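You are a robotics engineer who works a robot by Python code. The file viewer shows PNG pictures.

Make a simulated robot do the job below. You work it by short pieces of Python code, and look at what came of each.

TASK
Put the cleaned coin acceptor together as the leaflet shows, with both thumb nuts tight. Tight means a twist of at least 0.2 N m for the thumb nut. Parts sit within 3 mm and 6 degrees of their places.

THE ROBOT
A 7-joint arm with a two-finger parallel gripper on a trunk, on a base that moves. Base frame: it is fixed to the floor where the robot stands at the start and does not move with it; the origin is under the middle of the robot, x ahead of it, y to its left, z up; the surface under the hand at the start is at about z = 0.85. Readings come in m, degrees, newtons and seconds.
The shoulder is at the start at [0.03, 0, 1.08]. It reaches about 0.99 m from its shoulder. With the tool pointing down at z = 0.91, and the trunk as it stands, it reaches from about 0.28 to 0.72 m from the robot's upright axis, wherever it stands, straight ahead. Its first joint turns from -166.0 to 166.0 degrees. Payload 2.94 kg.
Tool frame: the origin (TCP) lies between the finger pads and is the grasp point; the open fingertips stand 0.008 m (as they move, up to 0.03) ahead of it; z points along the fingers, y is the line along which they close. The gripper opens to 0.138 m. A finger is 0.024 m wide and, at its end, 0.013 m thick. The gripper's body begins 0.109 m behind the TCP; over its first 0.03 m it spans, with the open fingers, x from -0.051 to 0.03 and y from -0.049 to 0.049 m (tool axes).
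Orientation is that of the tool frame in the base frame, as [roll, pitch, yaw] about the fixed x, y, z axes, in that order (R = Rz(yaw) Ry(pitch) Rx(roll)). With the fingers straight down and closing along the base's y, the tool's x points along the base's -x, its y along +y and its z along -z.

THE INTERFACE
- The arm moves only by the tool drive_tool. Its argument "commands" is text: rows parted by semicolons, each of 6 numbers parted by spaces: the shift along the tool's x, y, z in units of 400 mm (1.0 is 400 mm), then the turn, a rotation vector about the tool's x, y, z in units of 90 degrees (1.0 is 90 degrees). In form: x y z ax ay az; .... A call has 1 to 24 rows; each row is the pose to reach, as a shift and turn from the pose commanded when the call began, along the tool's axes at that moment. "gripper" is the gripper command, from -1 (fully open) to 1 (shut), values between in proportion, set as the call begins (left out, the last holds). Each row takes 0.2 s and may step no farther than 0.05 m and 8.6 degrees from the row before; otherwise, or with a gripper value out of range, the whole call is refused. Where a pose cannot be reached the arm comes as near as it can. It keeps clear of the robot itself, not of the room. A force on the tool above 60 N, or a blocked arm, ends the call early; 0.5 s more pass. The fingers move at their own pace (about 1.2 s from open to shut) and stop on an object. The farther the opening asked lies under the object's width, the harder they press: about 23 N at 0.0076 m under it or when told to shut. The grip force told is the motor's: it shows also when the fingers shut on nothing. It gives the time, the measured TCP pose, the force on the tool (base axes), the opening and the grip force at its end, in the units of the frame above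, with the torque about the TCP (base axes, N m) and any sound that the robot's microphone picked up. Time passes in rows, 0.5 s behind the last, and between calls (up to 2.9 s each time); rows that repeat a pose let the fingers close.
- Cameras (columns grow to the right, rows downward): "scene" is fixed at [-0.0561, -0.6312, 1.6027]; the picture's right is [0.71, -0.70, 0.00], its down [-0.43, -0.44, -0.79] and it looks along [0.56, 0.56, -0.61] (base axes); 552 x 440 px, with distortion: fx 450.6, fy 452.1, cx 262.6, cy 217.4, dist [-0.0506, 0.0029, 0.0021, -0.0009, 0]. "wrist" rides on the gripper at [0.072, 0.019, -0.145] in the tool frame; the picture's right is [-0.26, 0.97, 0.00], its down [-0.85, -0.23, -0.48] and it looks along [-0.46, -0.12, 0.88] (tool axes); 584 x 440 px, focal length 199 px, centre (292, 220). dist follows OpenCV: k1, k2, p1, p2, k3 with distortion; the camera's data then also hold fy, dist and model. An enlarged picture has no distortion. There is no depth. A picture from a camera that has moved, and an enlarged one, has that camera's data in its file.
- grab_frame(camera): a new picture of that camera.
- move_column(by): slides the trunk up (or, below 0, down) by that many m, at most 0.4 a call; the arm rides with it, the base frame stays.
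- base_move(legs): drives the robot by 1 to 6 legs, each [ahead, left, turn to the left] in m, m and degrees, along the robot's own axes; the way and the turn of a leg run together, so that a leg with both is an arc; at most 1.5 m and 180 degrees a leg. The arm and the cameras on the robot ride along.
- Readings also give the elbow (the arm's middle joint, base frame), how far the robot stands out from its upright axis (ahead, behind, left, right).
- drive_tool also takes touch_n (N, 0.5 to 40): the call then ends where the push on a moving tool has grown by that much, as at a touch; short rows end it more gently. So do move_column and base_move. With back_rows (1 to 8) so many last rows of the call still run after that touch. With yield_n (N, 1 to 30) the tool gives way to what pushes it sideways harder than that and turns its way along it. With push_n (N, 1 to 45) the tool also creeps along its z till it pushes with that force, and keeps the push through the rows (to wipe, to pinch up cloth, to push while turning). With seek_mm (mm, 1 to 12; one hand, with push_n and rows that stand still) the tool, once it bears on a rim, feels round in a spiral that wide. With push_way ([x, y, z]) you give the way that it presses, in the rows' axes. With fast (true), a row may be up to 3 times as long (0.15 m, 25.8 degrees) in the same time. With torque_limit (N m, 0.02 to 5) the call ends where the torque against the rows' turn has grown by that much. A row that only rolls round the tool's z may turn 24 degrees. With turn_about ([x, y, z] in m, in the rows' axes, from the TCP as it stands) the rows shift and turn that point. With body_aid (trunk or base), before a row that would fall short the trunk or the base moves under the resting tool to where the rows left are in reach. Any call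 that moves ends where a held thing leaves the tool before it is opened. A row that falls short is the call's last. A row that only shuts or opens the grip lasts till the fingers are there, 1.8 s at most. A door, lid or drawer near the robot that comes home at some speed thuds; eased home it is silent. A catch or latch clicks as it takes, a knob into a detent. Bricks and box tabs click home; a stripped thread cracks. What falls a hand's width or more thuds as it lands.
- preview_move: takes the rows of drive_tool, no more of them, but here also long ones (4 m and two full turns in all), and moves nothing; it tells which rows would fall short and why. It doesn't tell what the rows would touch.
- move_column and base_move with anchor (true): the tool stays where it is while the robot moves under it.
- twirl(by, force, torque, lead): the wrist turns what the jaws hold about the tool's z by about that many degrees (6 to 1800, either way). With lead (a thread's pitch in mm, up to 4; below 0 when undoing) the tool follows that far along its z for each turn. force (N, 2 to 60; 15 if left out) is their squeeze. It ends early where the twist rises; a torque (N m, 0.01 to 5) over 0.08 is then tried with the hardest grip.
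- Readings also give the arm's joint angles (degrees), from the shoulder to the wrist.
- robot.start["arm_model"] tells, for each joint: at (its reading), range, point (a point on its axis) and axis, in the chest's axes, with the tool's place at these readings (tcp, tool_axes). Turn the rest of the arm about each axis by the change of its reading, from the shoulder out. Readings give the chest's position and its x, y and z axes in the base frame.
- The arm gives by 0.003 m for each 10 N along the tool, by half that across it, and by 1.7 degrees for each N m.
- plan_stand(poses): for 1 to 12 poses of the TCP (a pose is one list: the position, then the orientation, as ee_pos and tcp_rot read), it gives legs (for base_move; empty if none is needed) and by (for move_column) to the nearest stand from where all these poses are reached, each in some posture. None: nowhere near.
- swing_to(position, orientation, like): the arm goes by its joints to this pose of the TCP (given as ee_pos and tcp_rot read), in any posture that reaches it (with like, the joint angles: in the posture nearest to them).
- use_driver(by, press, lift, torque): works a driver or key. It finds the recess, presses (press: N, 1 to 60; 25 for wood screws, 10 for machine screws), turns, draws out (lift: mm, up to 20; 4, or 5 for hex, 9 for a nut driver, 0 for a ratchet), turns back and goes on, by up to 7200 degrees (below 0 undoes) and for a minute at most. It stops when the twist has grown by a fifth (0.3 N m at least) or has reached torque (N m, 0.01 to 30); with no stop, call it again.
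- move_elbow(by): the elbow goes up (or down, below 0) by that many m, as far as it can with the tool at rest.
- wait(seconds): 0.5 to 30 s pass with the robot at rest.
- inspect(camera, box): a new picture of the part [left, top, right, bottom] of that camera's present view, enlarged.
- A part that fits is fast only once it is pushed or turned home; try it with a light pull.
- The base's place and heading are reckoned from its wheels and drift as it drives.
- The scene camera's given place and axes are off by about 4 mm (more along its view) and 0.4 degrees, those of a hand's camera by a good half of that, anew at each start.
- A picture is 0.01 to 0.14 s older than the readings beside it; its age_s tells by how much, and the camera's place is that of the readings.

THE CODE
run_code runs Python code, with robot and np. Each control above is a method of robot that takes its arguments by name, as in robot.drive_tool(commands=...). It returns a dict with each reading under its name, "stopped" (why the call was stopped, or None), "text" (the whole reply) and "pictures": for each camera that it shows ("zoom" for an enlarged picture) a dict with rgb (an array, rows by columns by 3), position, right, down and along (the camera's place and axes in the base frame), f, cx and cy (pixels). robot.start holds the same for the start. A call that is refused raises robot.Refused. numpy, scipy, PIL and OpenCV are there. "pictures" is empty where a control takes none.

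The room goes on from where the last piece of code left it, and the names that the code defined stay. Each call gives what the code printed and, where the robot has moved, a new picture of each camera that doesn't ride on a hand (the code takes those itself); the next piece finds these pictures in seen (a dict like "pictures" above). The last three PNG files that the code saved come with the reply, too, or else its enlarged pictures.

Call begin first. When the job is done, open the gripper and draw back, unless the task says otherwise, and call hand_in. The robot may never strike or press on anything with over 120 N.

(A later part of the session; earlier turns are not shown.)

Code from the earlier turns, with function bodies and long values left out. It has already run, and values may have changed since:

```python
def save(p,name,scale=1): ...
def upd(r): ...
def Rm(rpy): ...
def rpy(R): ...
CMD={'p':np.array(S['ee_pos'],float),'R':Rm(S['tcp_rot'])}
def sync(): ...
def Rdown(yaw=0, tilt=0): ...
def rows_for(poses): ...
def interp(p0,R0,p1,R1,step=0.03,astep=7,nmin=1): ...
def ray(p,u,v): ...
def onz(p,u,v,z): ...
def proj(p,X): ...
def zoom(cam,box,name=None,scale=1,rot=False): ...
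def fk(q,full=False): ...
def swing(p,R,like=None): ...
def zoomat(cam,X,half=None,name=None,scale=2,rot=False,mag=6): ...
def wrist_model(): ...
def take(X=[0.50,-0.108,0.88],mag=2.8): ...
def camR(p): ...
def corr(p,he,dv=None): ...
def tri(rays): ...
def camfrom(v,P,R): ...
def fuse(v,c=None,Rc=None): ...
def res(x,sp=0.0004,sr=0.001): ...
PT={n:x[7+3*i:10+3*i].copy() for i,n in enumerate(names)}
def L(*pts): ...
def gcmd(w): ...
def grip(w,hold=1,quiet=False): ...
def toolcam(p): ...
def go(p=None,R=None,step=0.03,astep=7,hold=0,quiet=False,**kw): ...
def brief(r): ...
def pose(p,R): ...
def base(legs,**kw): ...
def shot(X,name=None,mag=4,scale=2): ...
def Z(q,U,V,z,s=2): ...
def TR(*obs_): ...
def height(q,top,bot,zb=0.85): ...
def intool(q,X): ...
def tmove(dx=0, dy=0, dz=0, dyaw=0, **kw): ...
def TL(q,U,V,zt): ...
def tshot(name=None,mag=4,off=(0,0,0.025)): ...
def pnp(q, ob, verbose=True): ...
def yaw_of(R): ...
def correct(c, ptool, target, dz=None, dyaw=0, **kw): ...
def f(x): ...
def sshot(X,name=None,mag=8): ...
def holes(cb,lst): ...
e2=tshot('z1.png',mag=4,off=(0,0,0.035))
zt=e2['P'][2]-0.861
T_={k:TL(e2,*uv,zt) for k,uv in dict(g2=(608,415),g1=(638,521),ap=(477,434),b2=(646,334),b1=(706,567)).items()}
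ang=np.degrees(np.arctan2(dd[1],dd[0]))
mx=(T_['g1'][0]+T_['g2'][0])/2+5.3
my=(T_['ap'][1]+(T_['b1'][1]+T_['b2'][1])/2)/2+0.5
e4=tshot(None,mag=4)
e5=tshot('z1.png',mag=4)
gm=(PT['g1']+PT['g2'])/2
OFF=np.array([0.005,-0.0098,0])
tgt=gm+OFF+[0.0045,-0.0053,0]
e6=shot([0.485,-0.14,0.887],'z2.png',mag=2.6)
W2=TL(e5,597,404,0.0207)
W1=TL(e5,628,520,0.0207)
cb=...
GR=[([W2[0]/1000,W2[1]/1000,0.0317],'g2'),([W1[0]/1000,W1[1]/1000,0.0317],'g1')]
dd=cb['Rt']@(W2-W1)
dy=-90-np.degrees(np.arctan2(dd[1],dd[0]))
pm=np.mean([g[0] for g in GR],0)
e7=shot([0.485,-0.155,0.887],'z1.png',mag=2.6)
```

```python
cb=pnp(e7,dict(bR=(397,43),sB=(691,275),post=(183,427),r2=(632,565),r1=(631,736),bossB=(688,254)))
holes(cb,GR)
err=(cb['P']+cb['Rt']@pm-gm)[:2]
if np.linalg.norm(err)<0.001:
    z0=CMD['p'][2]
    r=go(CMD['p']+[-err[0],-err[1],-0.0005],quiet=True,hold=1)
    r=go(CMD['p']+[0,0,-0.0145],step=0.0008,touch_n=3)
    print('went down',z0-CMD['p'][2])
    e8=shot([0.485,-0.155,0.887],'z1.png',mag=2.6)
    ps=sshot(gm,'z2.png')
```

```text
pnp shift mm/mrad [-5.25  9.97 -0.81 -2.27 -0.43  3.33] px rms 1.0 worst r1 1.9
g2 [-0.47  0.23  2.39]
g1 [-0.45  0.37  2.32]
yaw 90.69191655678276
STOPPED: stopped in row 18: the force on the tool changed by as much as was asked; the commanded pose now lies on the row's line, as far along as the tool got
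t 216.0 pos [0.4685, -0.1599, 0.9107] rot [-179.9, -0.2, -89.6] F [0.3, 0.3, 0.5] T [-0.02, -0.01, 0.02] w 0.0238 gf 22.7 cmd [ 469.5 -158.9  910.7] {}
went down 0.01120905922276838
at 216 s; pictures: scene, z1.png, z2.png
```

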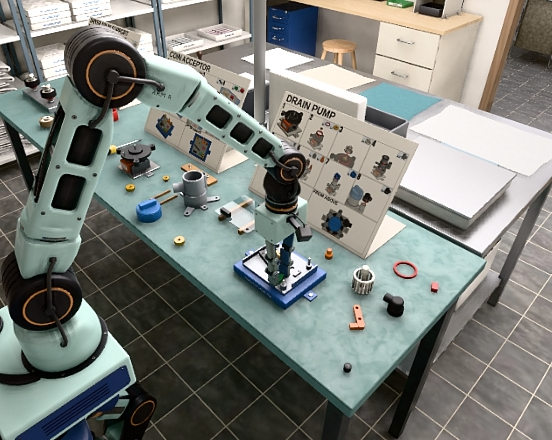

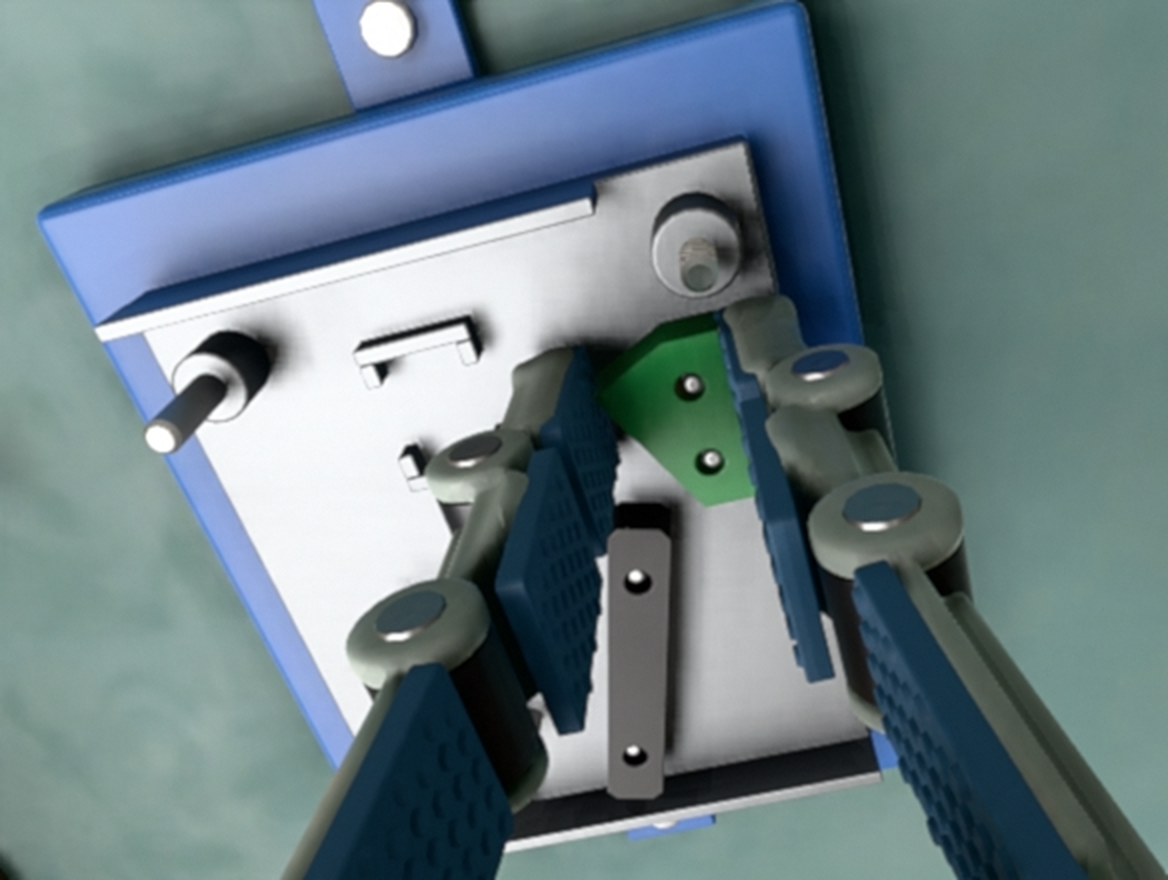

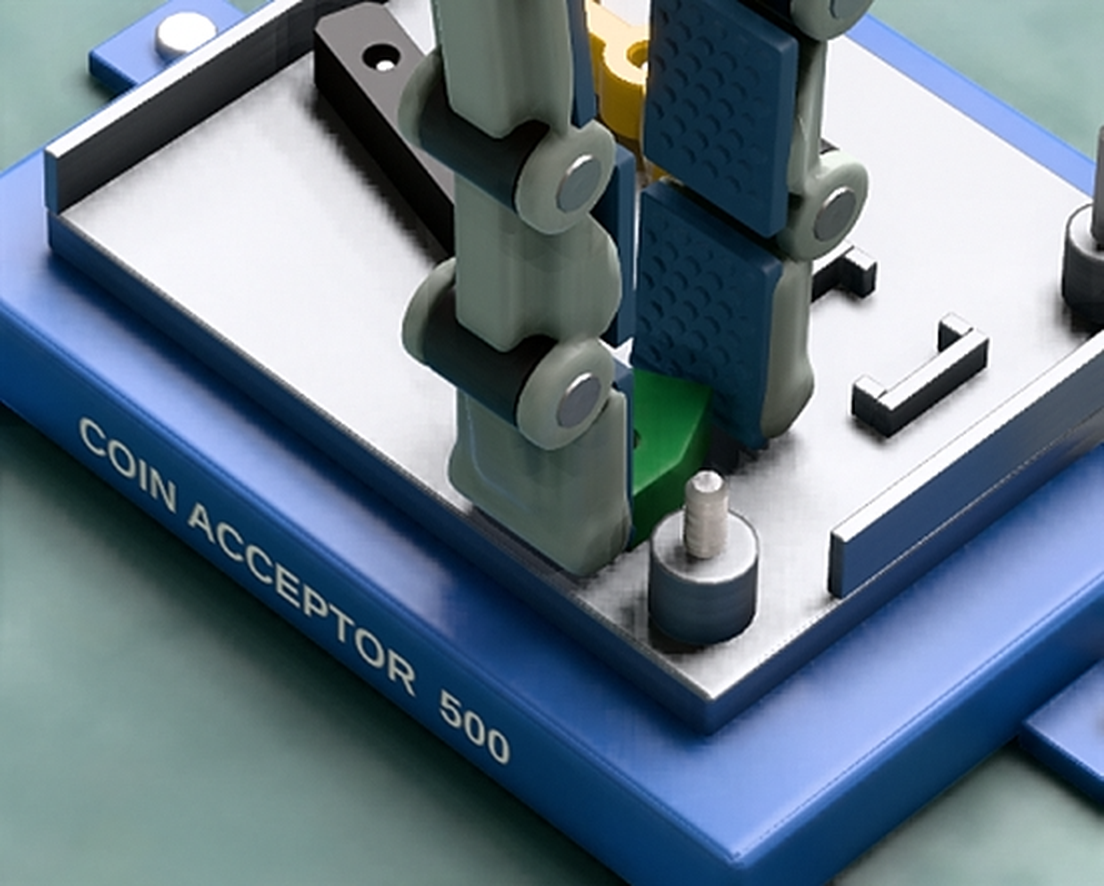

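```python
grip(0.0275,hold=2)
go(CMD['p']+[0,0,0.025],step=0.004,quiet=True)
go(CMD['p']+[0,0,0.08],step=0.02,quiet=True)
go([0.42,-0.15,1.06],Rdown(0),quiet=True)
r=base([[0.07,-0.17,0]])
go([0.58,-0.38,1.03],Rdown(0),quiet=True)
r=go([0.69,-0.41,0.97],Rdown(0),step=0.02,hold=3); print(r['joint angles'])
f1=shot([0.715,-0.405,0.858],'z1.png',mag=4)
ps=sshot([0.49,-0.11,0.88],'z2.png',mag=6)
```

```text
t 216.8 pos [0.4685, -0.1599, 0.9107] rot [-179.9, -0.2, -89.6] F [1.0, 0.0, 0.0] T [0.01, 0.0, 0.0] w 0.0274 gf 0.0 cmd [ 469.5 -158.9  910.7] {}
t 225.4 pos [0.4877, -0.3173, 1.059] rot [-179.9, 0.1, 180.0] F [-0.4, -0.7, 0.0] T [0.01, 0.02, -0.01] w 0.0274 gf 0.0 cmd [ 487.7 -317.3 1059. ] {}
[0.0801, -0.2078, -0.9] None
t 229.2 pos [0.6907, -0.4091, 0.9691] rot [180.0, 0.1, 180.0] F [-1.0, -0.8, 0.0] T [0.0, 0.02, -0.01] w 0.0274 gf 0.1 cmd [ 690. -410.  970.] {}
[12.5, 43.9, -11.3, 64.6, 8.2, 72.1, -24.0]
at 229 s; pictures: scene, z1.png, z2.png
```

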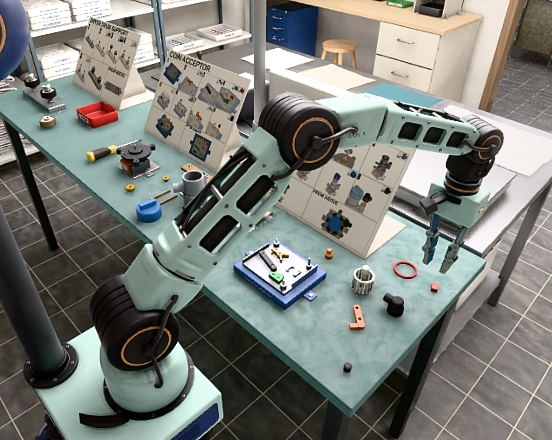

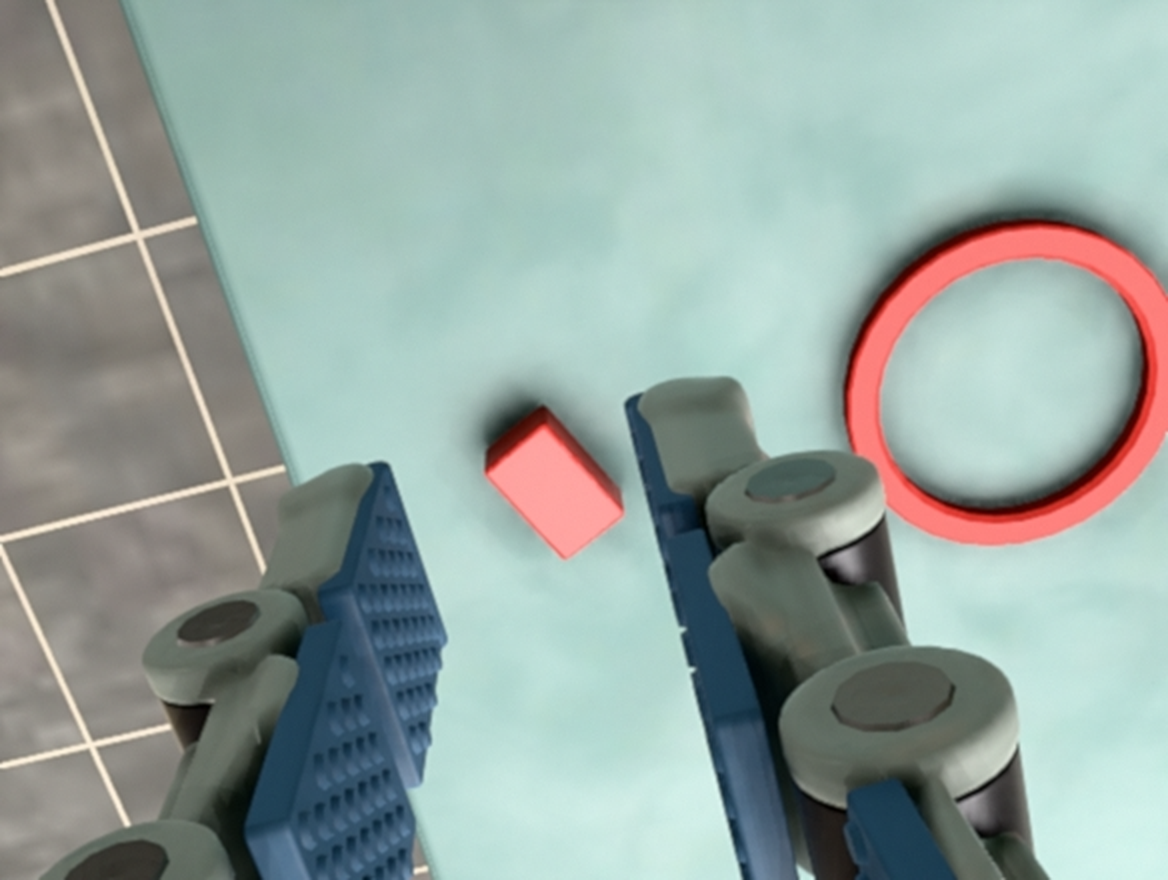

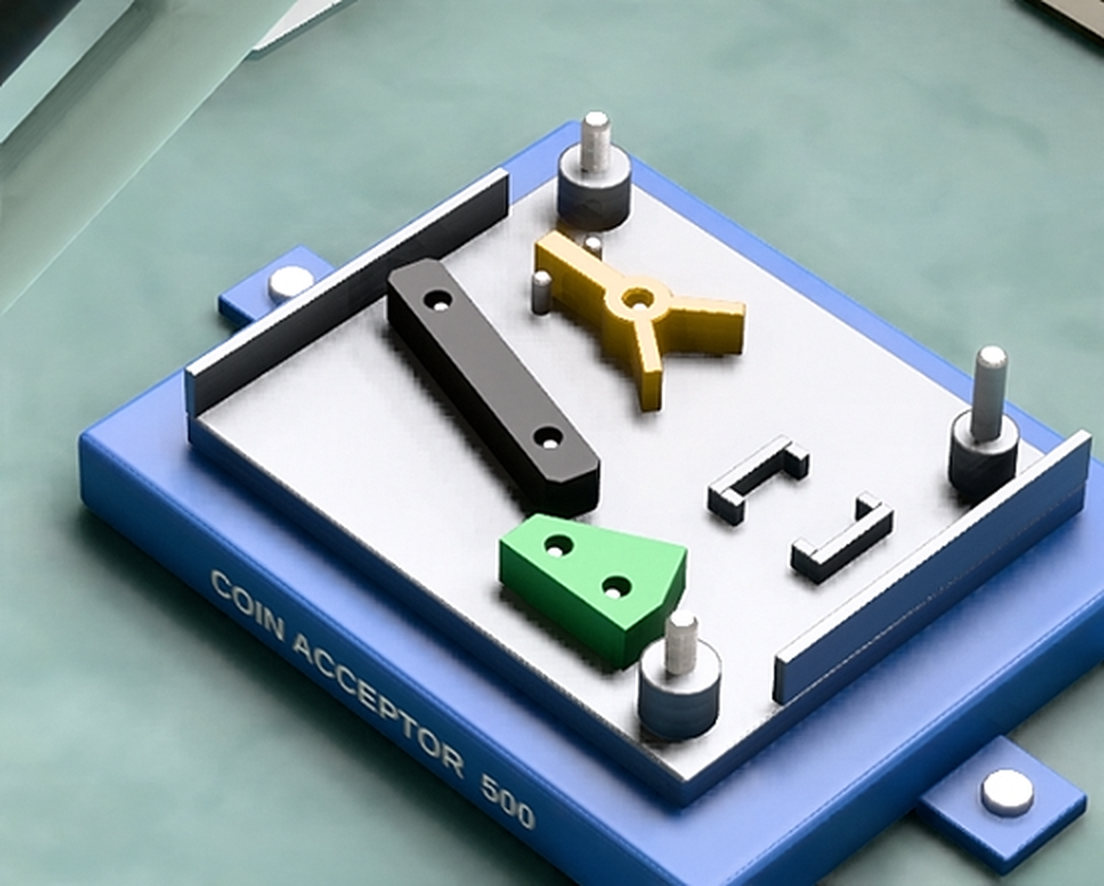

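```python
Cn=[Z(f1,*uv,0.861) for uv in [(485,470),(546,424),(624,512),(566,560)]]
print([np.linalg.norm(Cn[i]-Cn[i-1]).round(4) for i in range(4)],height(f1,(546,424),(544,406)))
c=np.mean(Cn,0); d=(Cn[2]+Cn[3])/2-(Cn[0]+Cn[1])/2; yawm=np.degrees(np.arctan2(d[1],d[0])); print(c,yawm)
go([c[0],c[1],0.95],Rdown(yawm),step=0.015,quiet=True)
r=go([c[0],c[1],0.905],step=0.01,hold=3); print(r['joint angles'])
f2=tshot('z1.png',mag=4,off=(0,0,0.035))
```

```text
[np.float64(0.0217), np.float64(0.0131), np.float64(0.0208), np.float64(0.0133)] (np.float64(9.1), array([0. , 0.2]))
[ 0.72045065 -0.41254728  0.861     ] 24.991196675038157
t 232.4 pos [0.7206, -0.4114, 0.9045] rot [179.8, -0.3, -154.8] F [0.0, -0.3, 0.7] T [0.01, 0.01, 0.0] w 0.0274 gf 0.1 cmd [ 720.5 -412.5  905. ] {}
[15.3, 52.9, -5.5, 58.4, 4.6, 69.2, -46.1]
at 232 s; pictures: scene, z1.png
```

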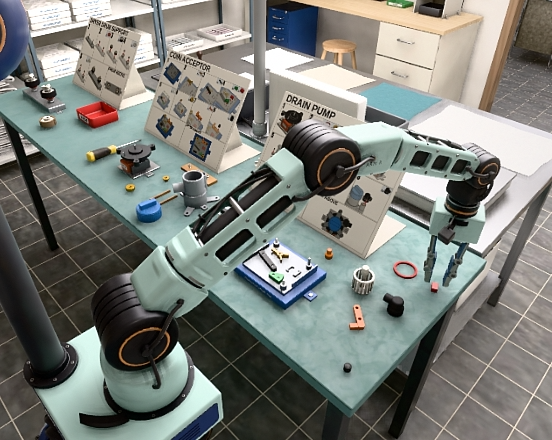

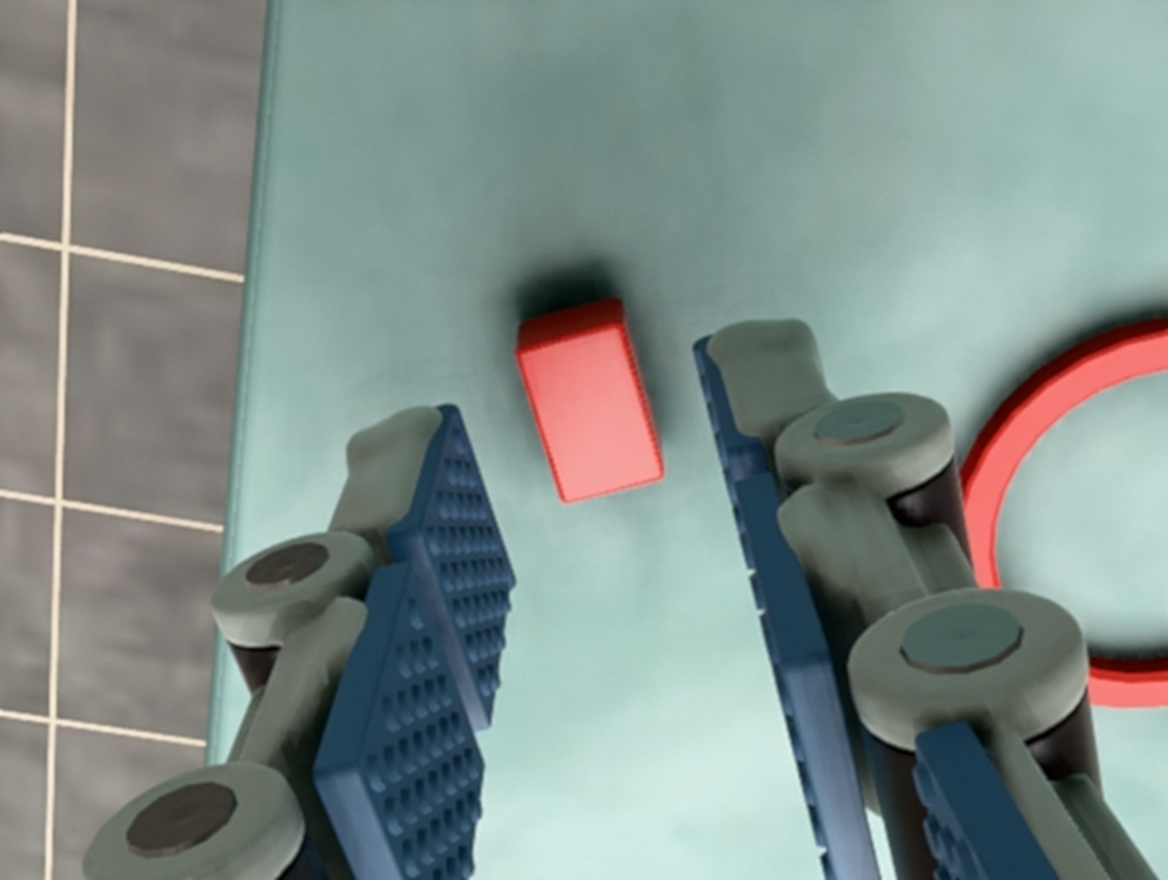

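```python
print(height(f2,(515,353),(519,322)),height(f2,(625,323),(620,296)))
print(TR((f1,566,560),(f2,563,504)),TR((f1,624,512),(f2,665,477)))
zt=f2['P'][2]-0.8605
T_=[TL(f2,*uv,zt) for uv in [(515,353),(625,322),(665,477),(563,504)]]; print(T_)
m=np.mean(T_,0); dd=(T_[0]+T_[1])-(T_[2]+T_[3]); ang=np.degrees(np.arctan2(dd[1],dd[0])); print(m,ang)
tmove((m[0]+0.3)/1000,(m[1]+0.5)/1000,0,dyaw=-ang,quiet=True)
r=go([CMD['p'][0],CMD['p'][1],0.8838],step=0.003,hold=3,touch_n=3)
f3=tshot('z1.png',mag=4)
ps=sshot([0.713,-0.40,0.86],'z2.png',mag=10)
```

```text
(np.float64(12.2), array([ 0., -0.])) (np.float64(11.2), array([-0.1,  0.4]))
(array([ 734.2, -414.1,  859.3]), array([0.23, 0.23])) (array([ 727.1, -402.1,  861.5]), array([0.31, 0.31]))
[array([10.5, -8.4, 43.9]), array([10.8,  5.7, 43.9]), array([-10.4,   5.5,  43.9]), array([-10.7,  -8.2,  43.9])]
[ 0.05 -1.35 43.9 ] -1.2002093137598175e-15
t 235.2 pos [0.7224, -0.4125, 0.8832] rot [179.8, -0.3, -154.8] F [-0.1, -0.1, 0.5] T [0.03, -0.02, 0.01] w 0.0274 gf 0.1 cmd [ 720.5 -413.5  883.8] {}
at 235 s; pictures: scene, z1.png, z2.png
```

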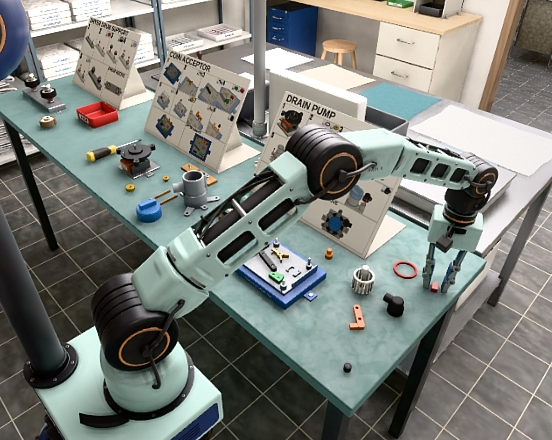

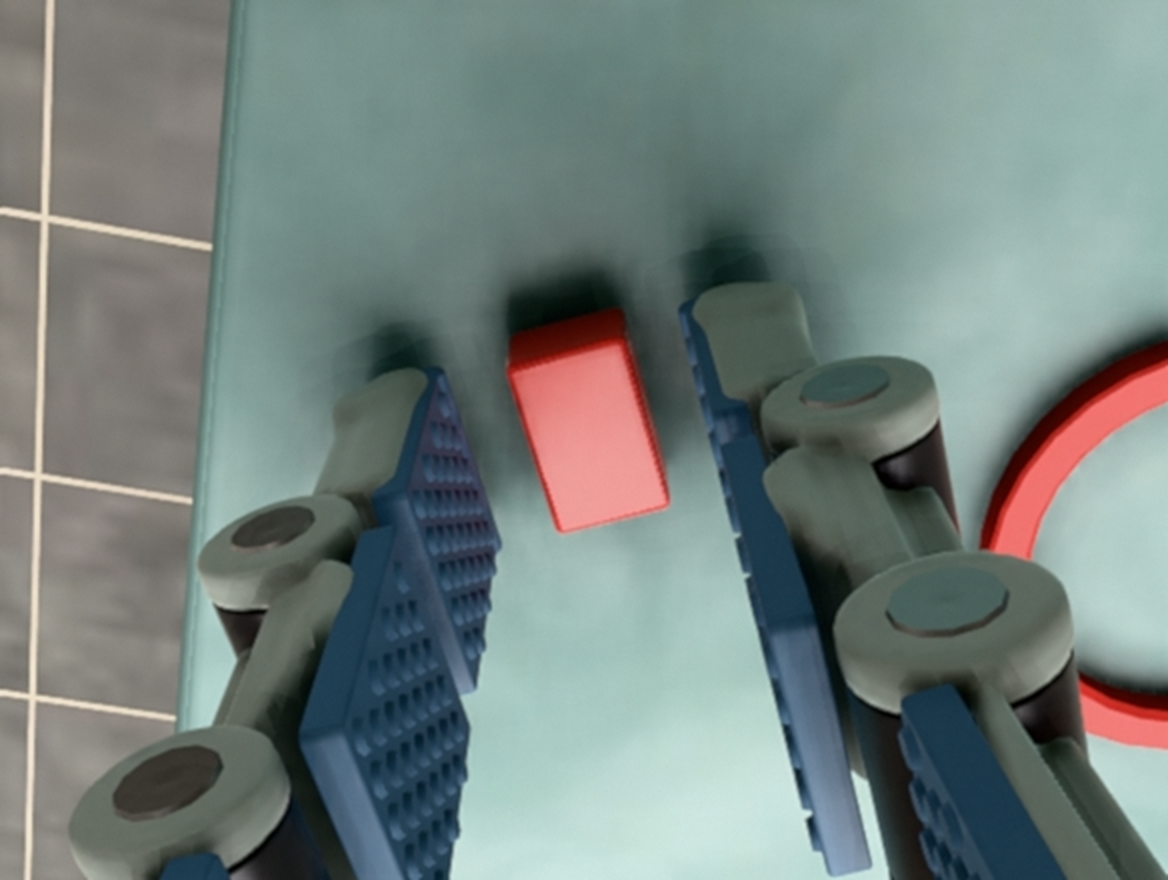

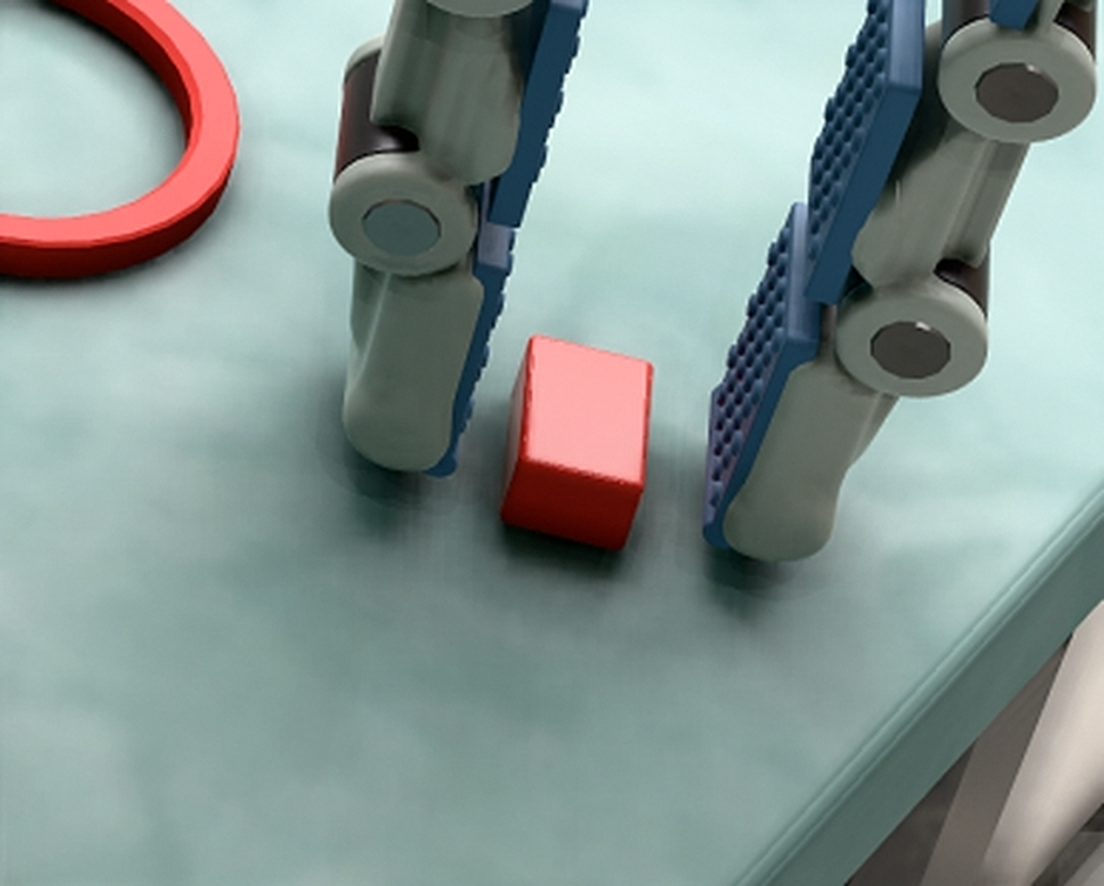

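```python
r=grip(0.006,hold=2)
f4=tshot(None,mag=4); print(f4['P'])
go(CMD['p']+[0,0,0.06],step=0.01,hold=1)
f5=tshot('z1.png',mag=5)
ps=sshot([0.713,-0.40,0.92],'z2.png',mag=10)
```

```text
t 236.2 pos [0.7224, -0.4125, 0.8832] rot [179.8, -0.3, -154.8] F [0.1, 0.4, -0.4] T [0.04, 0.01, -0.05] w 0.0139 gf 15.6 cmd [ 720.5 -413.5  883.8] {}
[ 0.72108608 -0.41292317  0.88385242]
t 238.0 pos [0.7208, -0.4128, 0.9434] rot [179.8, -0.3, -154.8] F [-0.8, -0.3, -1.2] T [-0.02, 0.02, 0.0] w 0.0139 gf 15.7 cmd [ 720.5 -413.5  943.8] {}
at 238 s; pictures: scene, z1.png, z2.png
```

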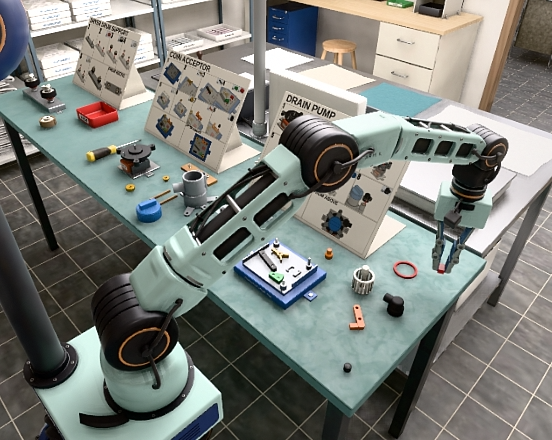

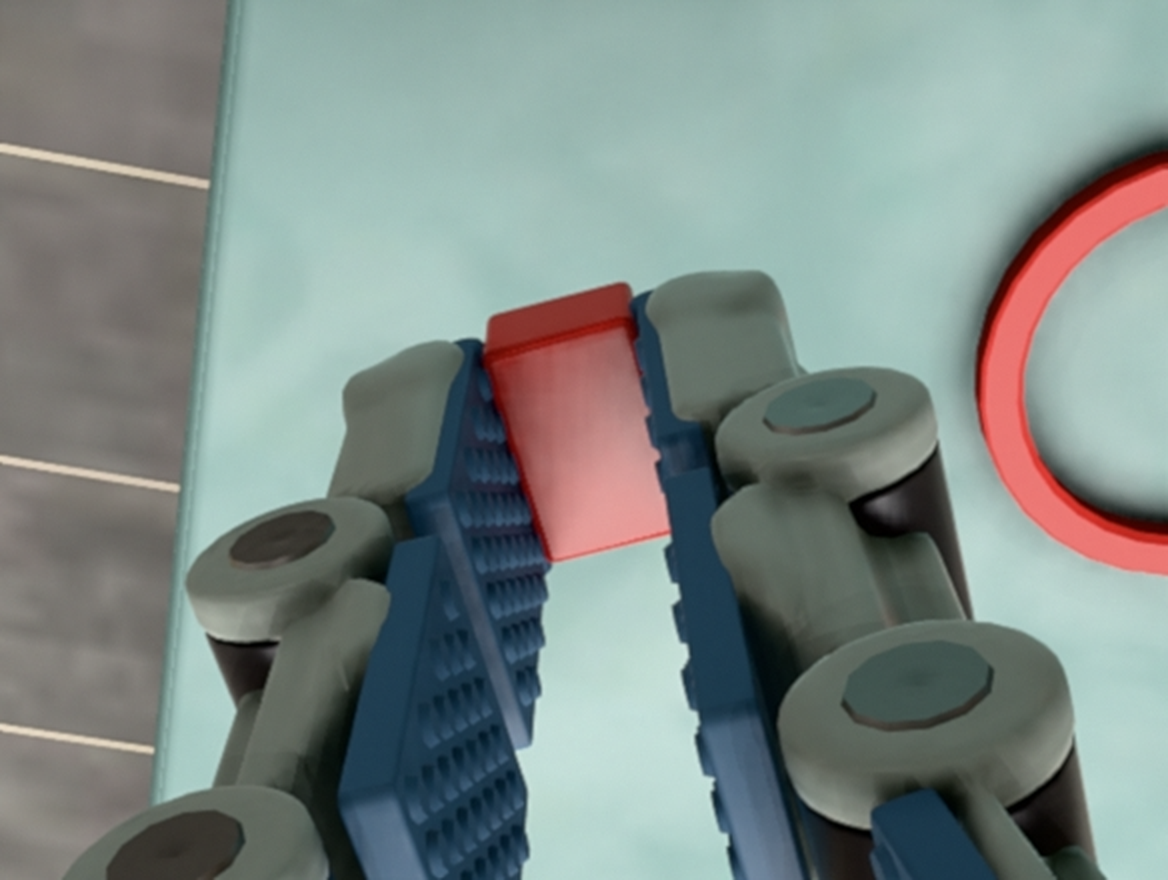

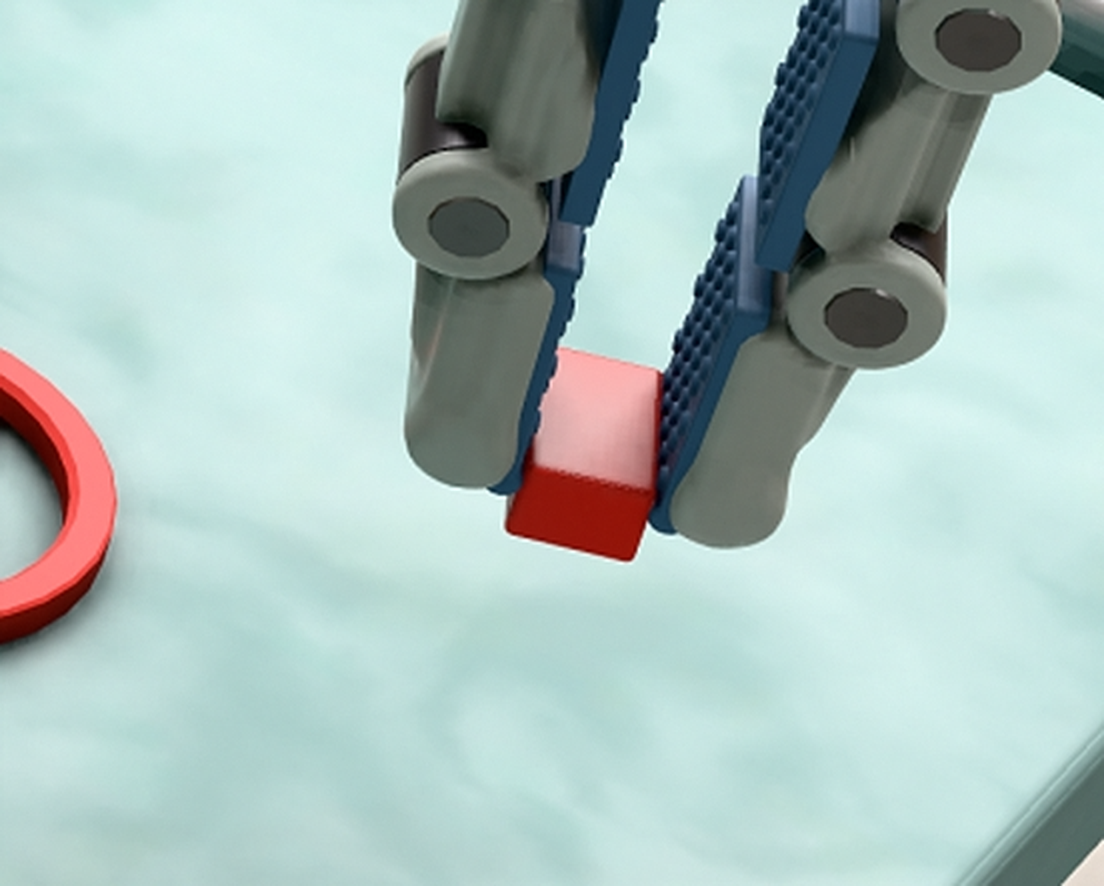

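```python
zt=0.0338-0.011
T_=[TL(f5,*uv,zt) for uv in [(483,359),(634,319),(551,563),(669,535)]]; print(T_)
go([0.68,-0.40,1.03],step=0.02,quiet=True)
go([0.50,-0.33,1.04],Rdown(60),step=0.02,quiet=True)
r=base([[-0.08,0.19,0.9]])
pk=np.mean([PT[k] for k in ['kRn','kRf','kLn','kLf']],0); print(pk)
go([pk[0]+0.005,pk[1]-0.01,1.0],Rdown(89.8),step=0.02,quiet=True)
r=go([pk[0]+0.005,pk[1]-0.01,0.96],step=0.015,hold=3); print(r['joint angles'])
f6=shot([0.50,-0.155,0.887],'z1.png',mag=2.6)
```

```text
[array([11.1, -7.2, 22.8]), array([11.2,  6.7, 22.8]), array([-10.1,  -6.8,  22.8]), array([-10.2,   4.6,  22.8])]
t 244.2 pos [0.4212, -0.1344, 1.0382] rot [-179.7, 0.1, -118.9] F [0.1, -0.6, -0.1] T [0.01, 0.0, -0.05] w 0.0139 gf 15.9 cmd [ 421.2 -134.4 1038.2] {}
[-0.0031, -0.0142, 0.0] None
[ 0.50463692 -0.15624857  0.88301295]
t 247.9 pos [0.5093, -0.1668, 0.9599] rot [180.0, 0.1, -90.2] F [-0.4, 0.7, 0.9] T [-0.01, -0.01, 0.01] w 0.0139 gf 16.5 cmd [ 509.6 -166.2  960. ] {}
[20.8, 26.1, 3.9, 95.8, -1.9, 58.3, -105.8]
at 248 s; pictures: scene, z1.png
```

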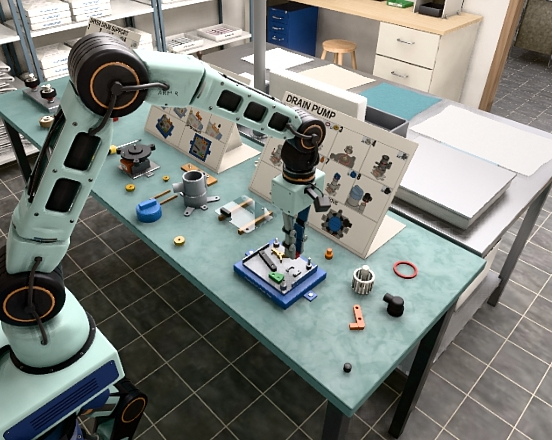

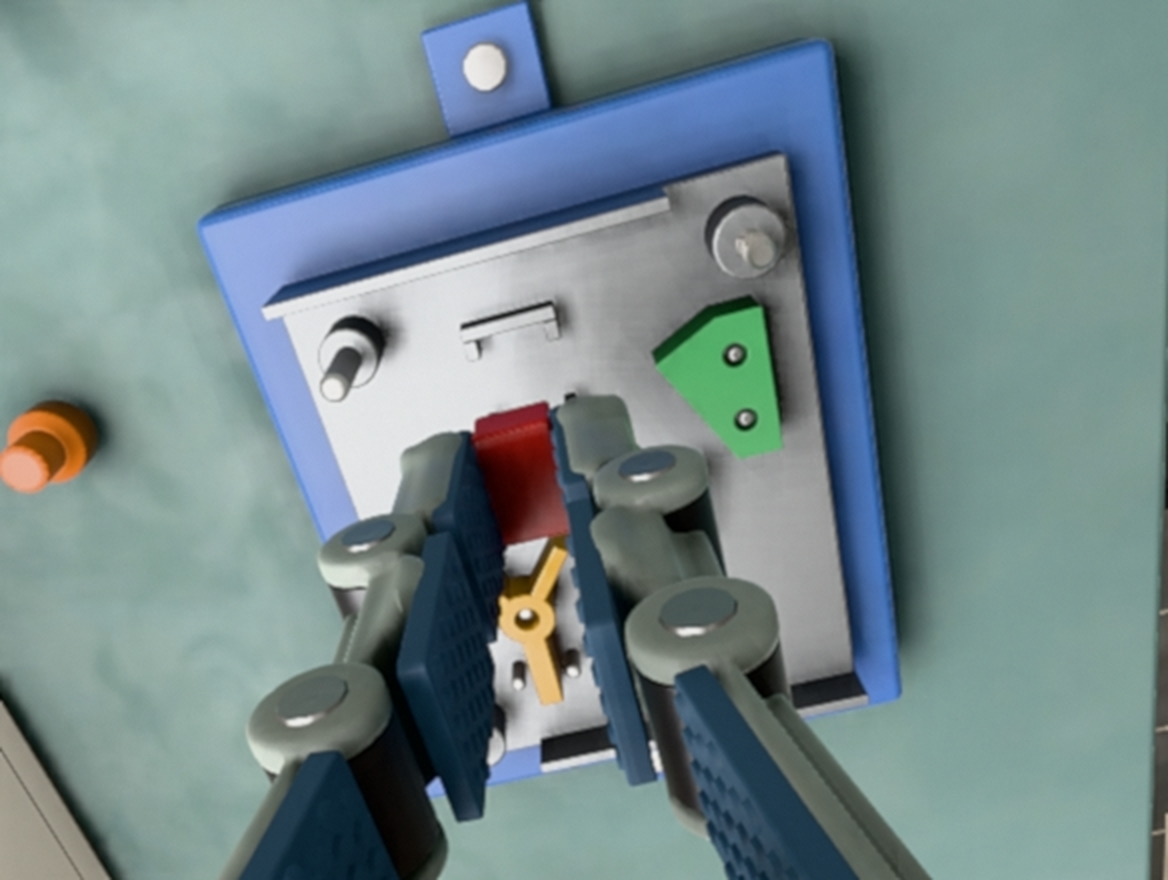

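```python
cb=pnp(f6,dict(bR=(485,67),sB=(759,254),post=(333,387),g2=(736,354),g1=(747,418),piv=(526,614),st1=(518,683),st2=(573,670),cB=(785,154)))
pm=np.array([0.0005,-0.0004,0.0338])
print(cb['P'],yaw_of(cb['Rt']))
PT['pk']=np.array([pk[0],pk[1],0.883])
r=correct(cb,pm,PT['pk']+[0,0,0.003],dyaw=90-yaw_of(cb['Rt']),step=0.006,hold=3)
f7=shot([0.49,-0.165,0.887],'z1.png',mag=3)
ps=sshot(PT['pk'],'z2.png',mag=10)
```

```text
pnp shift mm/mrad [-5.29 13.37 -0.18 -0.14 -0.79  7.87] px rms 1.26 worst sB 2.9
[ 0.50413736 -0.15392579  0.960604  ] 90.21607111408733
shift [  0.08  -1.85 -40.8 ]
t 250.0 pos [0.5099, -0.1697, 0.9209] rot [179.9, 0.1, -90.2] F [0.7, 0.3, -0.8] T [-0.02, 0.03, 0.0] w 0.0139 gf 15.9 cmd [ 509.7 -168.1  919.2] {}
at 250 s; pictures: scene, z1.png, z2.png
```

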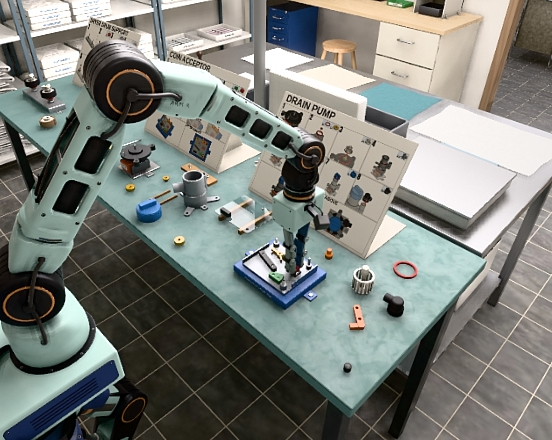

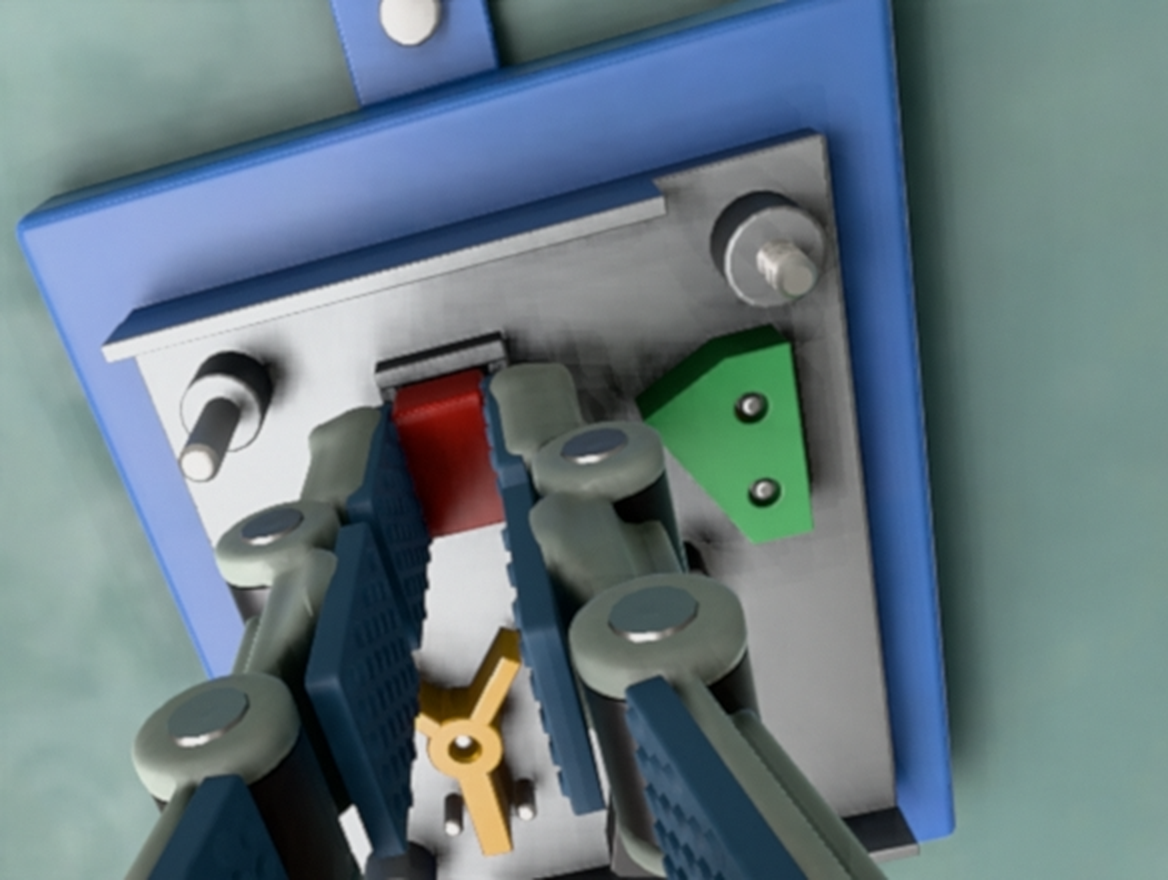

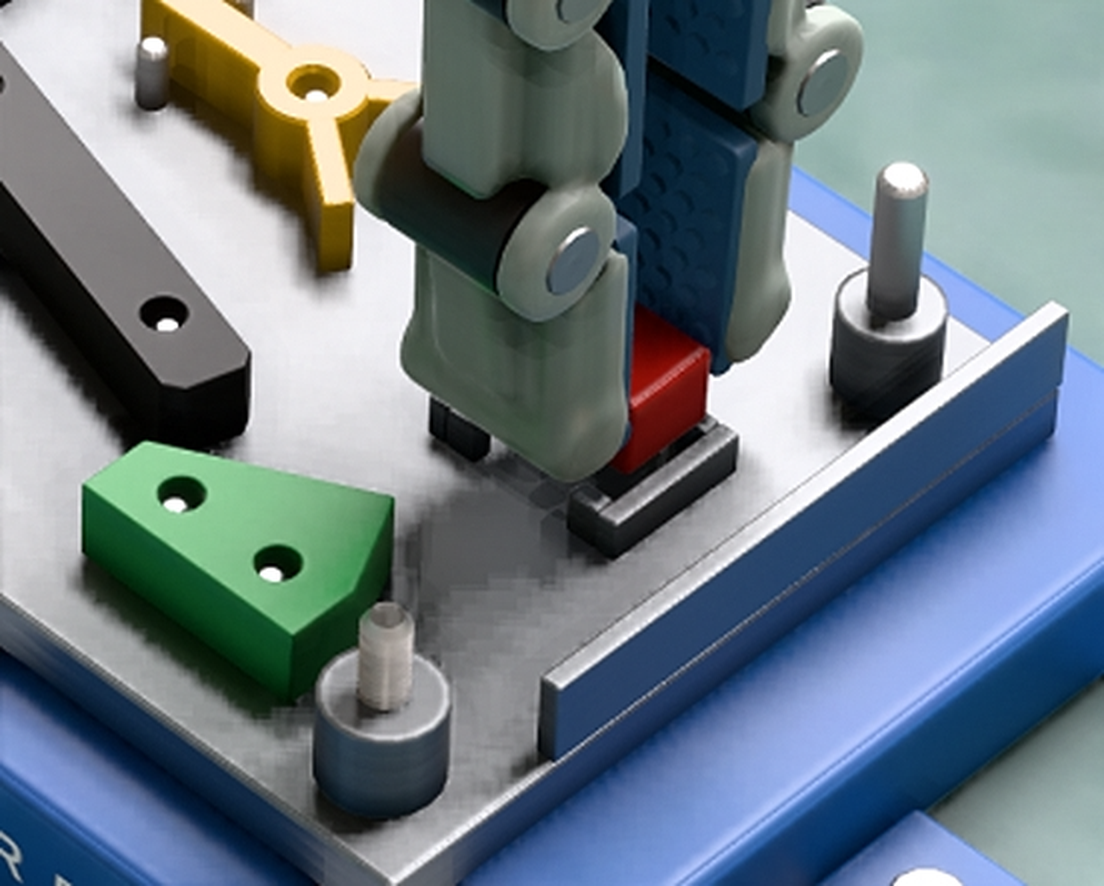

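```python
cb=pnp(f7,dict(bR=(409,16),sB=(795,275),post=(198,463),g2=(752,404),g1=(765,489),piv=(464,741),st1=(453,828),st2=(527,813)))
holes(cb,[(pm,'pk')])
print('magnet corner (+x,-y,top)',TR((ps,710,348),(cb,393,419)))
print('bracket corners',TR((ps,738,435),(cb,376,373)),TR((ps,613,521),(cb,503,342)))
err=(cb['P']+cb['Rt']@pm-PT['pk'])[:2]
```

```text
pnp shift mm/mrad [-4.81 12.53  0.04 -2.95  0.35  6.62] px rms 1.42 worst sB 3.0
pk [ 0.79 -0.83  3.4 ]
yaw 90.10444251702398
magnet corner (+x,-y,top) (array([ 512.4, -167.4,  897.2]), array([0.2, 0.2]))
bracket corners (array([ 514.7, -170.7,  884.3]), array([0.05, 0.05])) (array([ 494.2, -170.5,  884.7]), array([0., 0.]))
at 250 s; pictures: none, as the robot has not moved
```

```python
z0=CMD['p'][2]
r=go(CMD['p']+[-0.00085,0.0007,-0.001],quiet=True,hold=2)
r=go(CMD['p']+[0,0,-0.011],step=0.0007,touch_n=3)
print('went down',z0-CMD['p'][2])
f8=shot([0.49,-0.165,0.887],'z1.png',mag=3)
ps=sshot(PT['pk'],'z2.png',mag=10)
```

```text
STOPPED: stopped in row 13: the force on the tool changed by as much as was asked; the commanded pose now lies on the row's line, as far along as the tool got
t 253.8 pos [0.5092, -0.1678, 0.9121] rot [180.0, 0.1, -90.2] F [0.0, -1.4, 0.9] T [0.02, -0.02, 0.02] w 0.0139 gf 15.8 cmd [ 508.9 -167.4  912.1] {}
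went down 0.007096236484087193
at 254 s; pictures: scene, z1.png, z2.png
```

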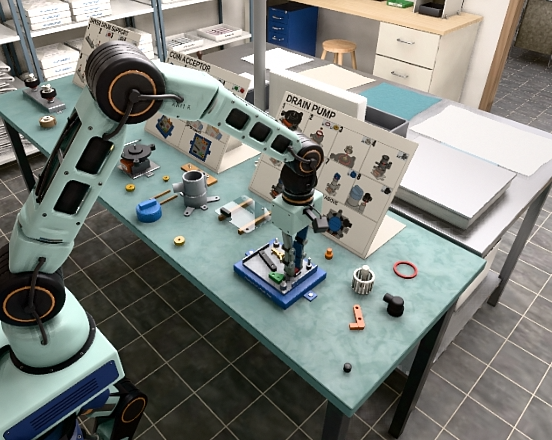

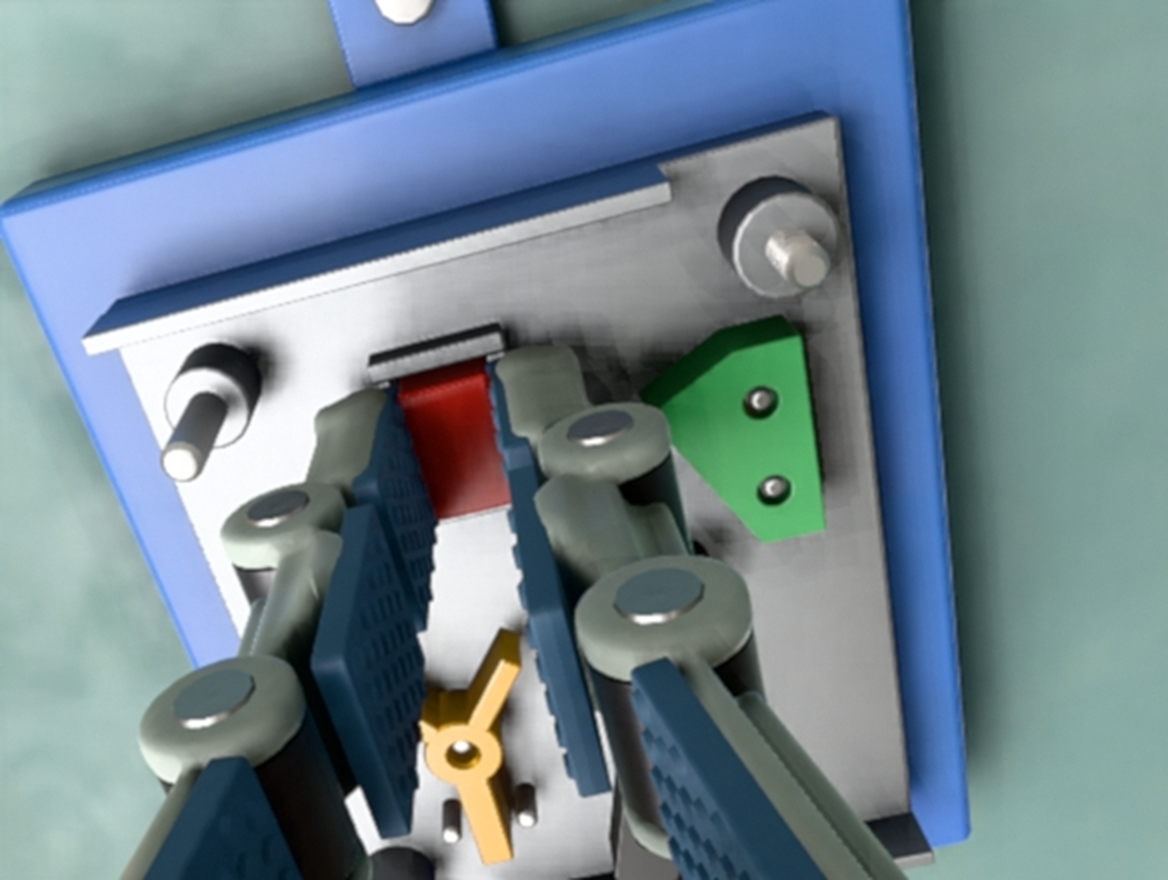

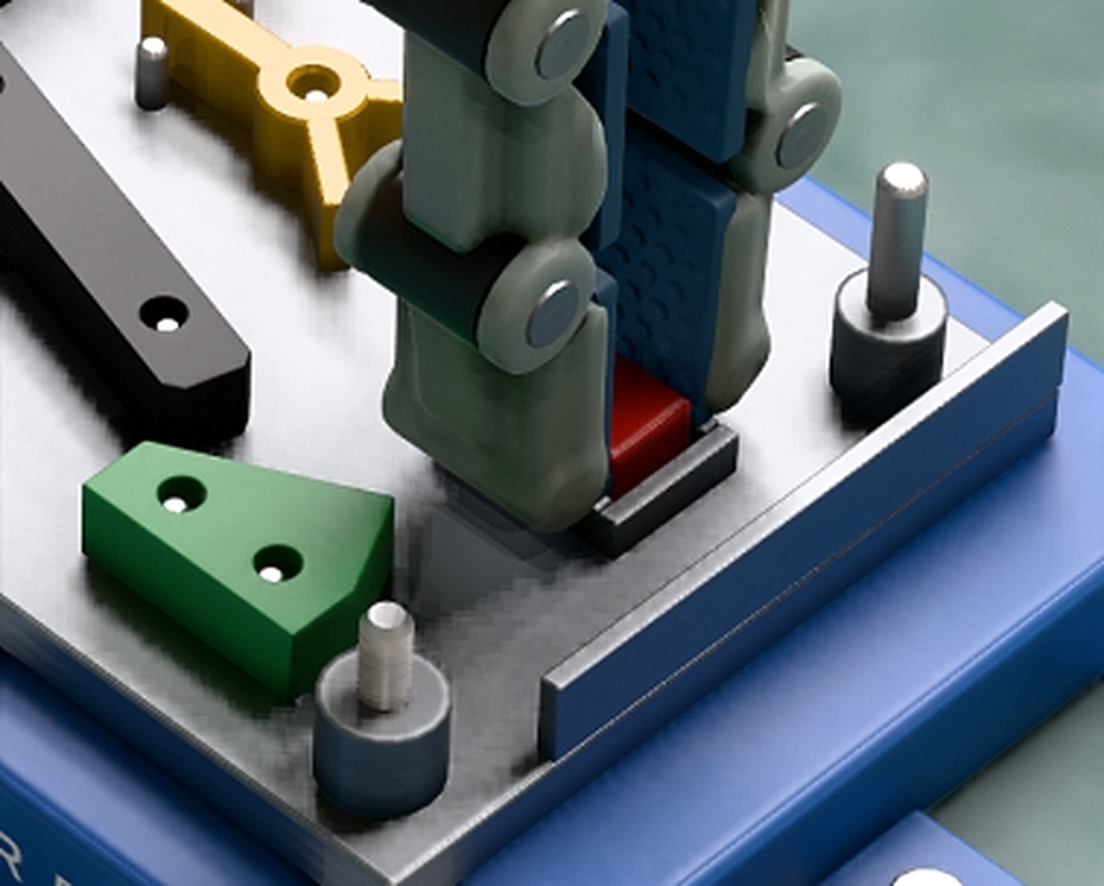

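```python
go(CMD['p']+[0,0,0.0003],quiet=True)
grip(0.018,hold=2)
go(CMD['p']+[0,0,0.025],step=0.004,quiet=True)
go([0.50,-0.13,0.98],step=0.02,quiet=True)
r=go([0.52,-0.135,0.97],Rdown(0),hold=3,gripper=-1)
g1_=shot([0.50,-0.133,0.887],'z1.png',mag=3.2)
ps=sshot([0.49,-0.12,0.88],'z2.png',mag=7)
```

```text
t 255.3 pos [0.5095, -0.1676, 0.9121] rot [-179.9, 0.1, -90.3] F [2.2, 1.5, 0.8] T [0.0, 0.0, -0.04] w 0.0195 gf 7.0 cmd [ 508.9 -167.4  912.4] {}
STOPPED: stopped in row 4: the held thing left the tool; the commanded pose is now the measured one
t 261.0 pos [0.5194, -0.1341, 0.9714] rot [-179.8, 0.1, -179.9] F [0.5, -0.7, 0.0] T [-0.02, 0.0, 0.01] w 0.1378 gf 0.1 cmd [ 520. -135.  970.] {}
at 261 s; pictures: scene, z1.png, z2.png
```

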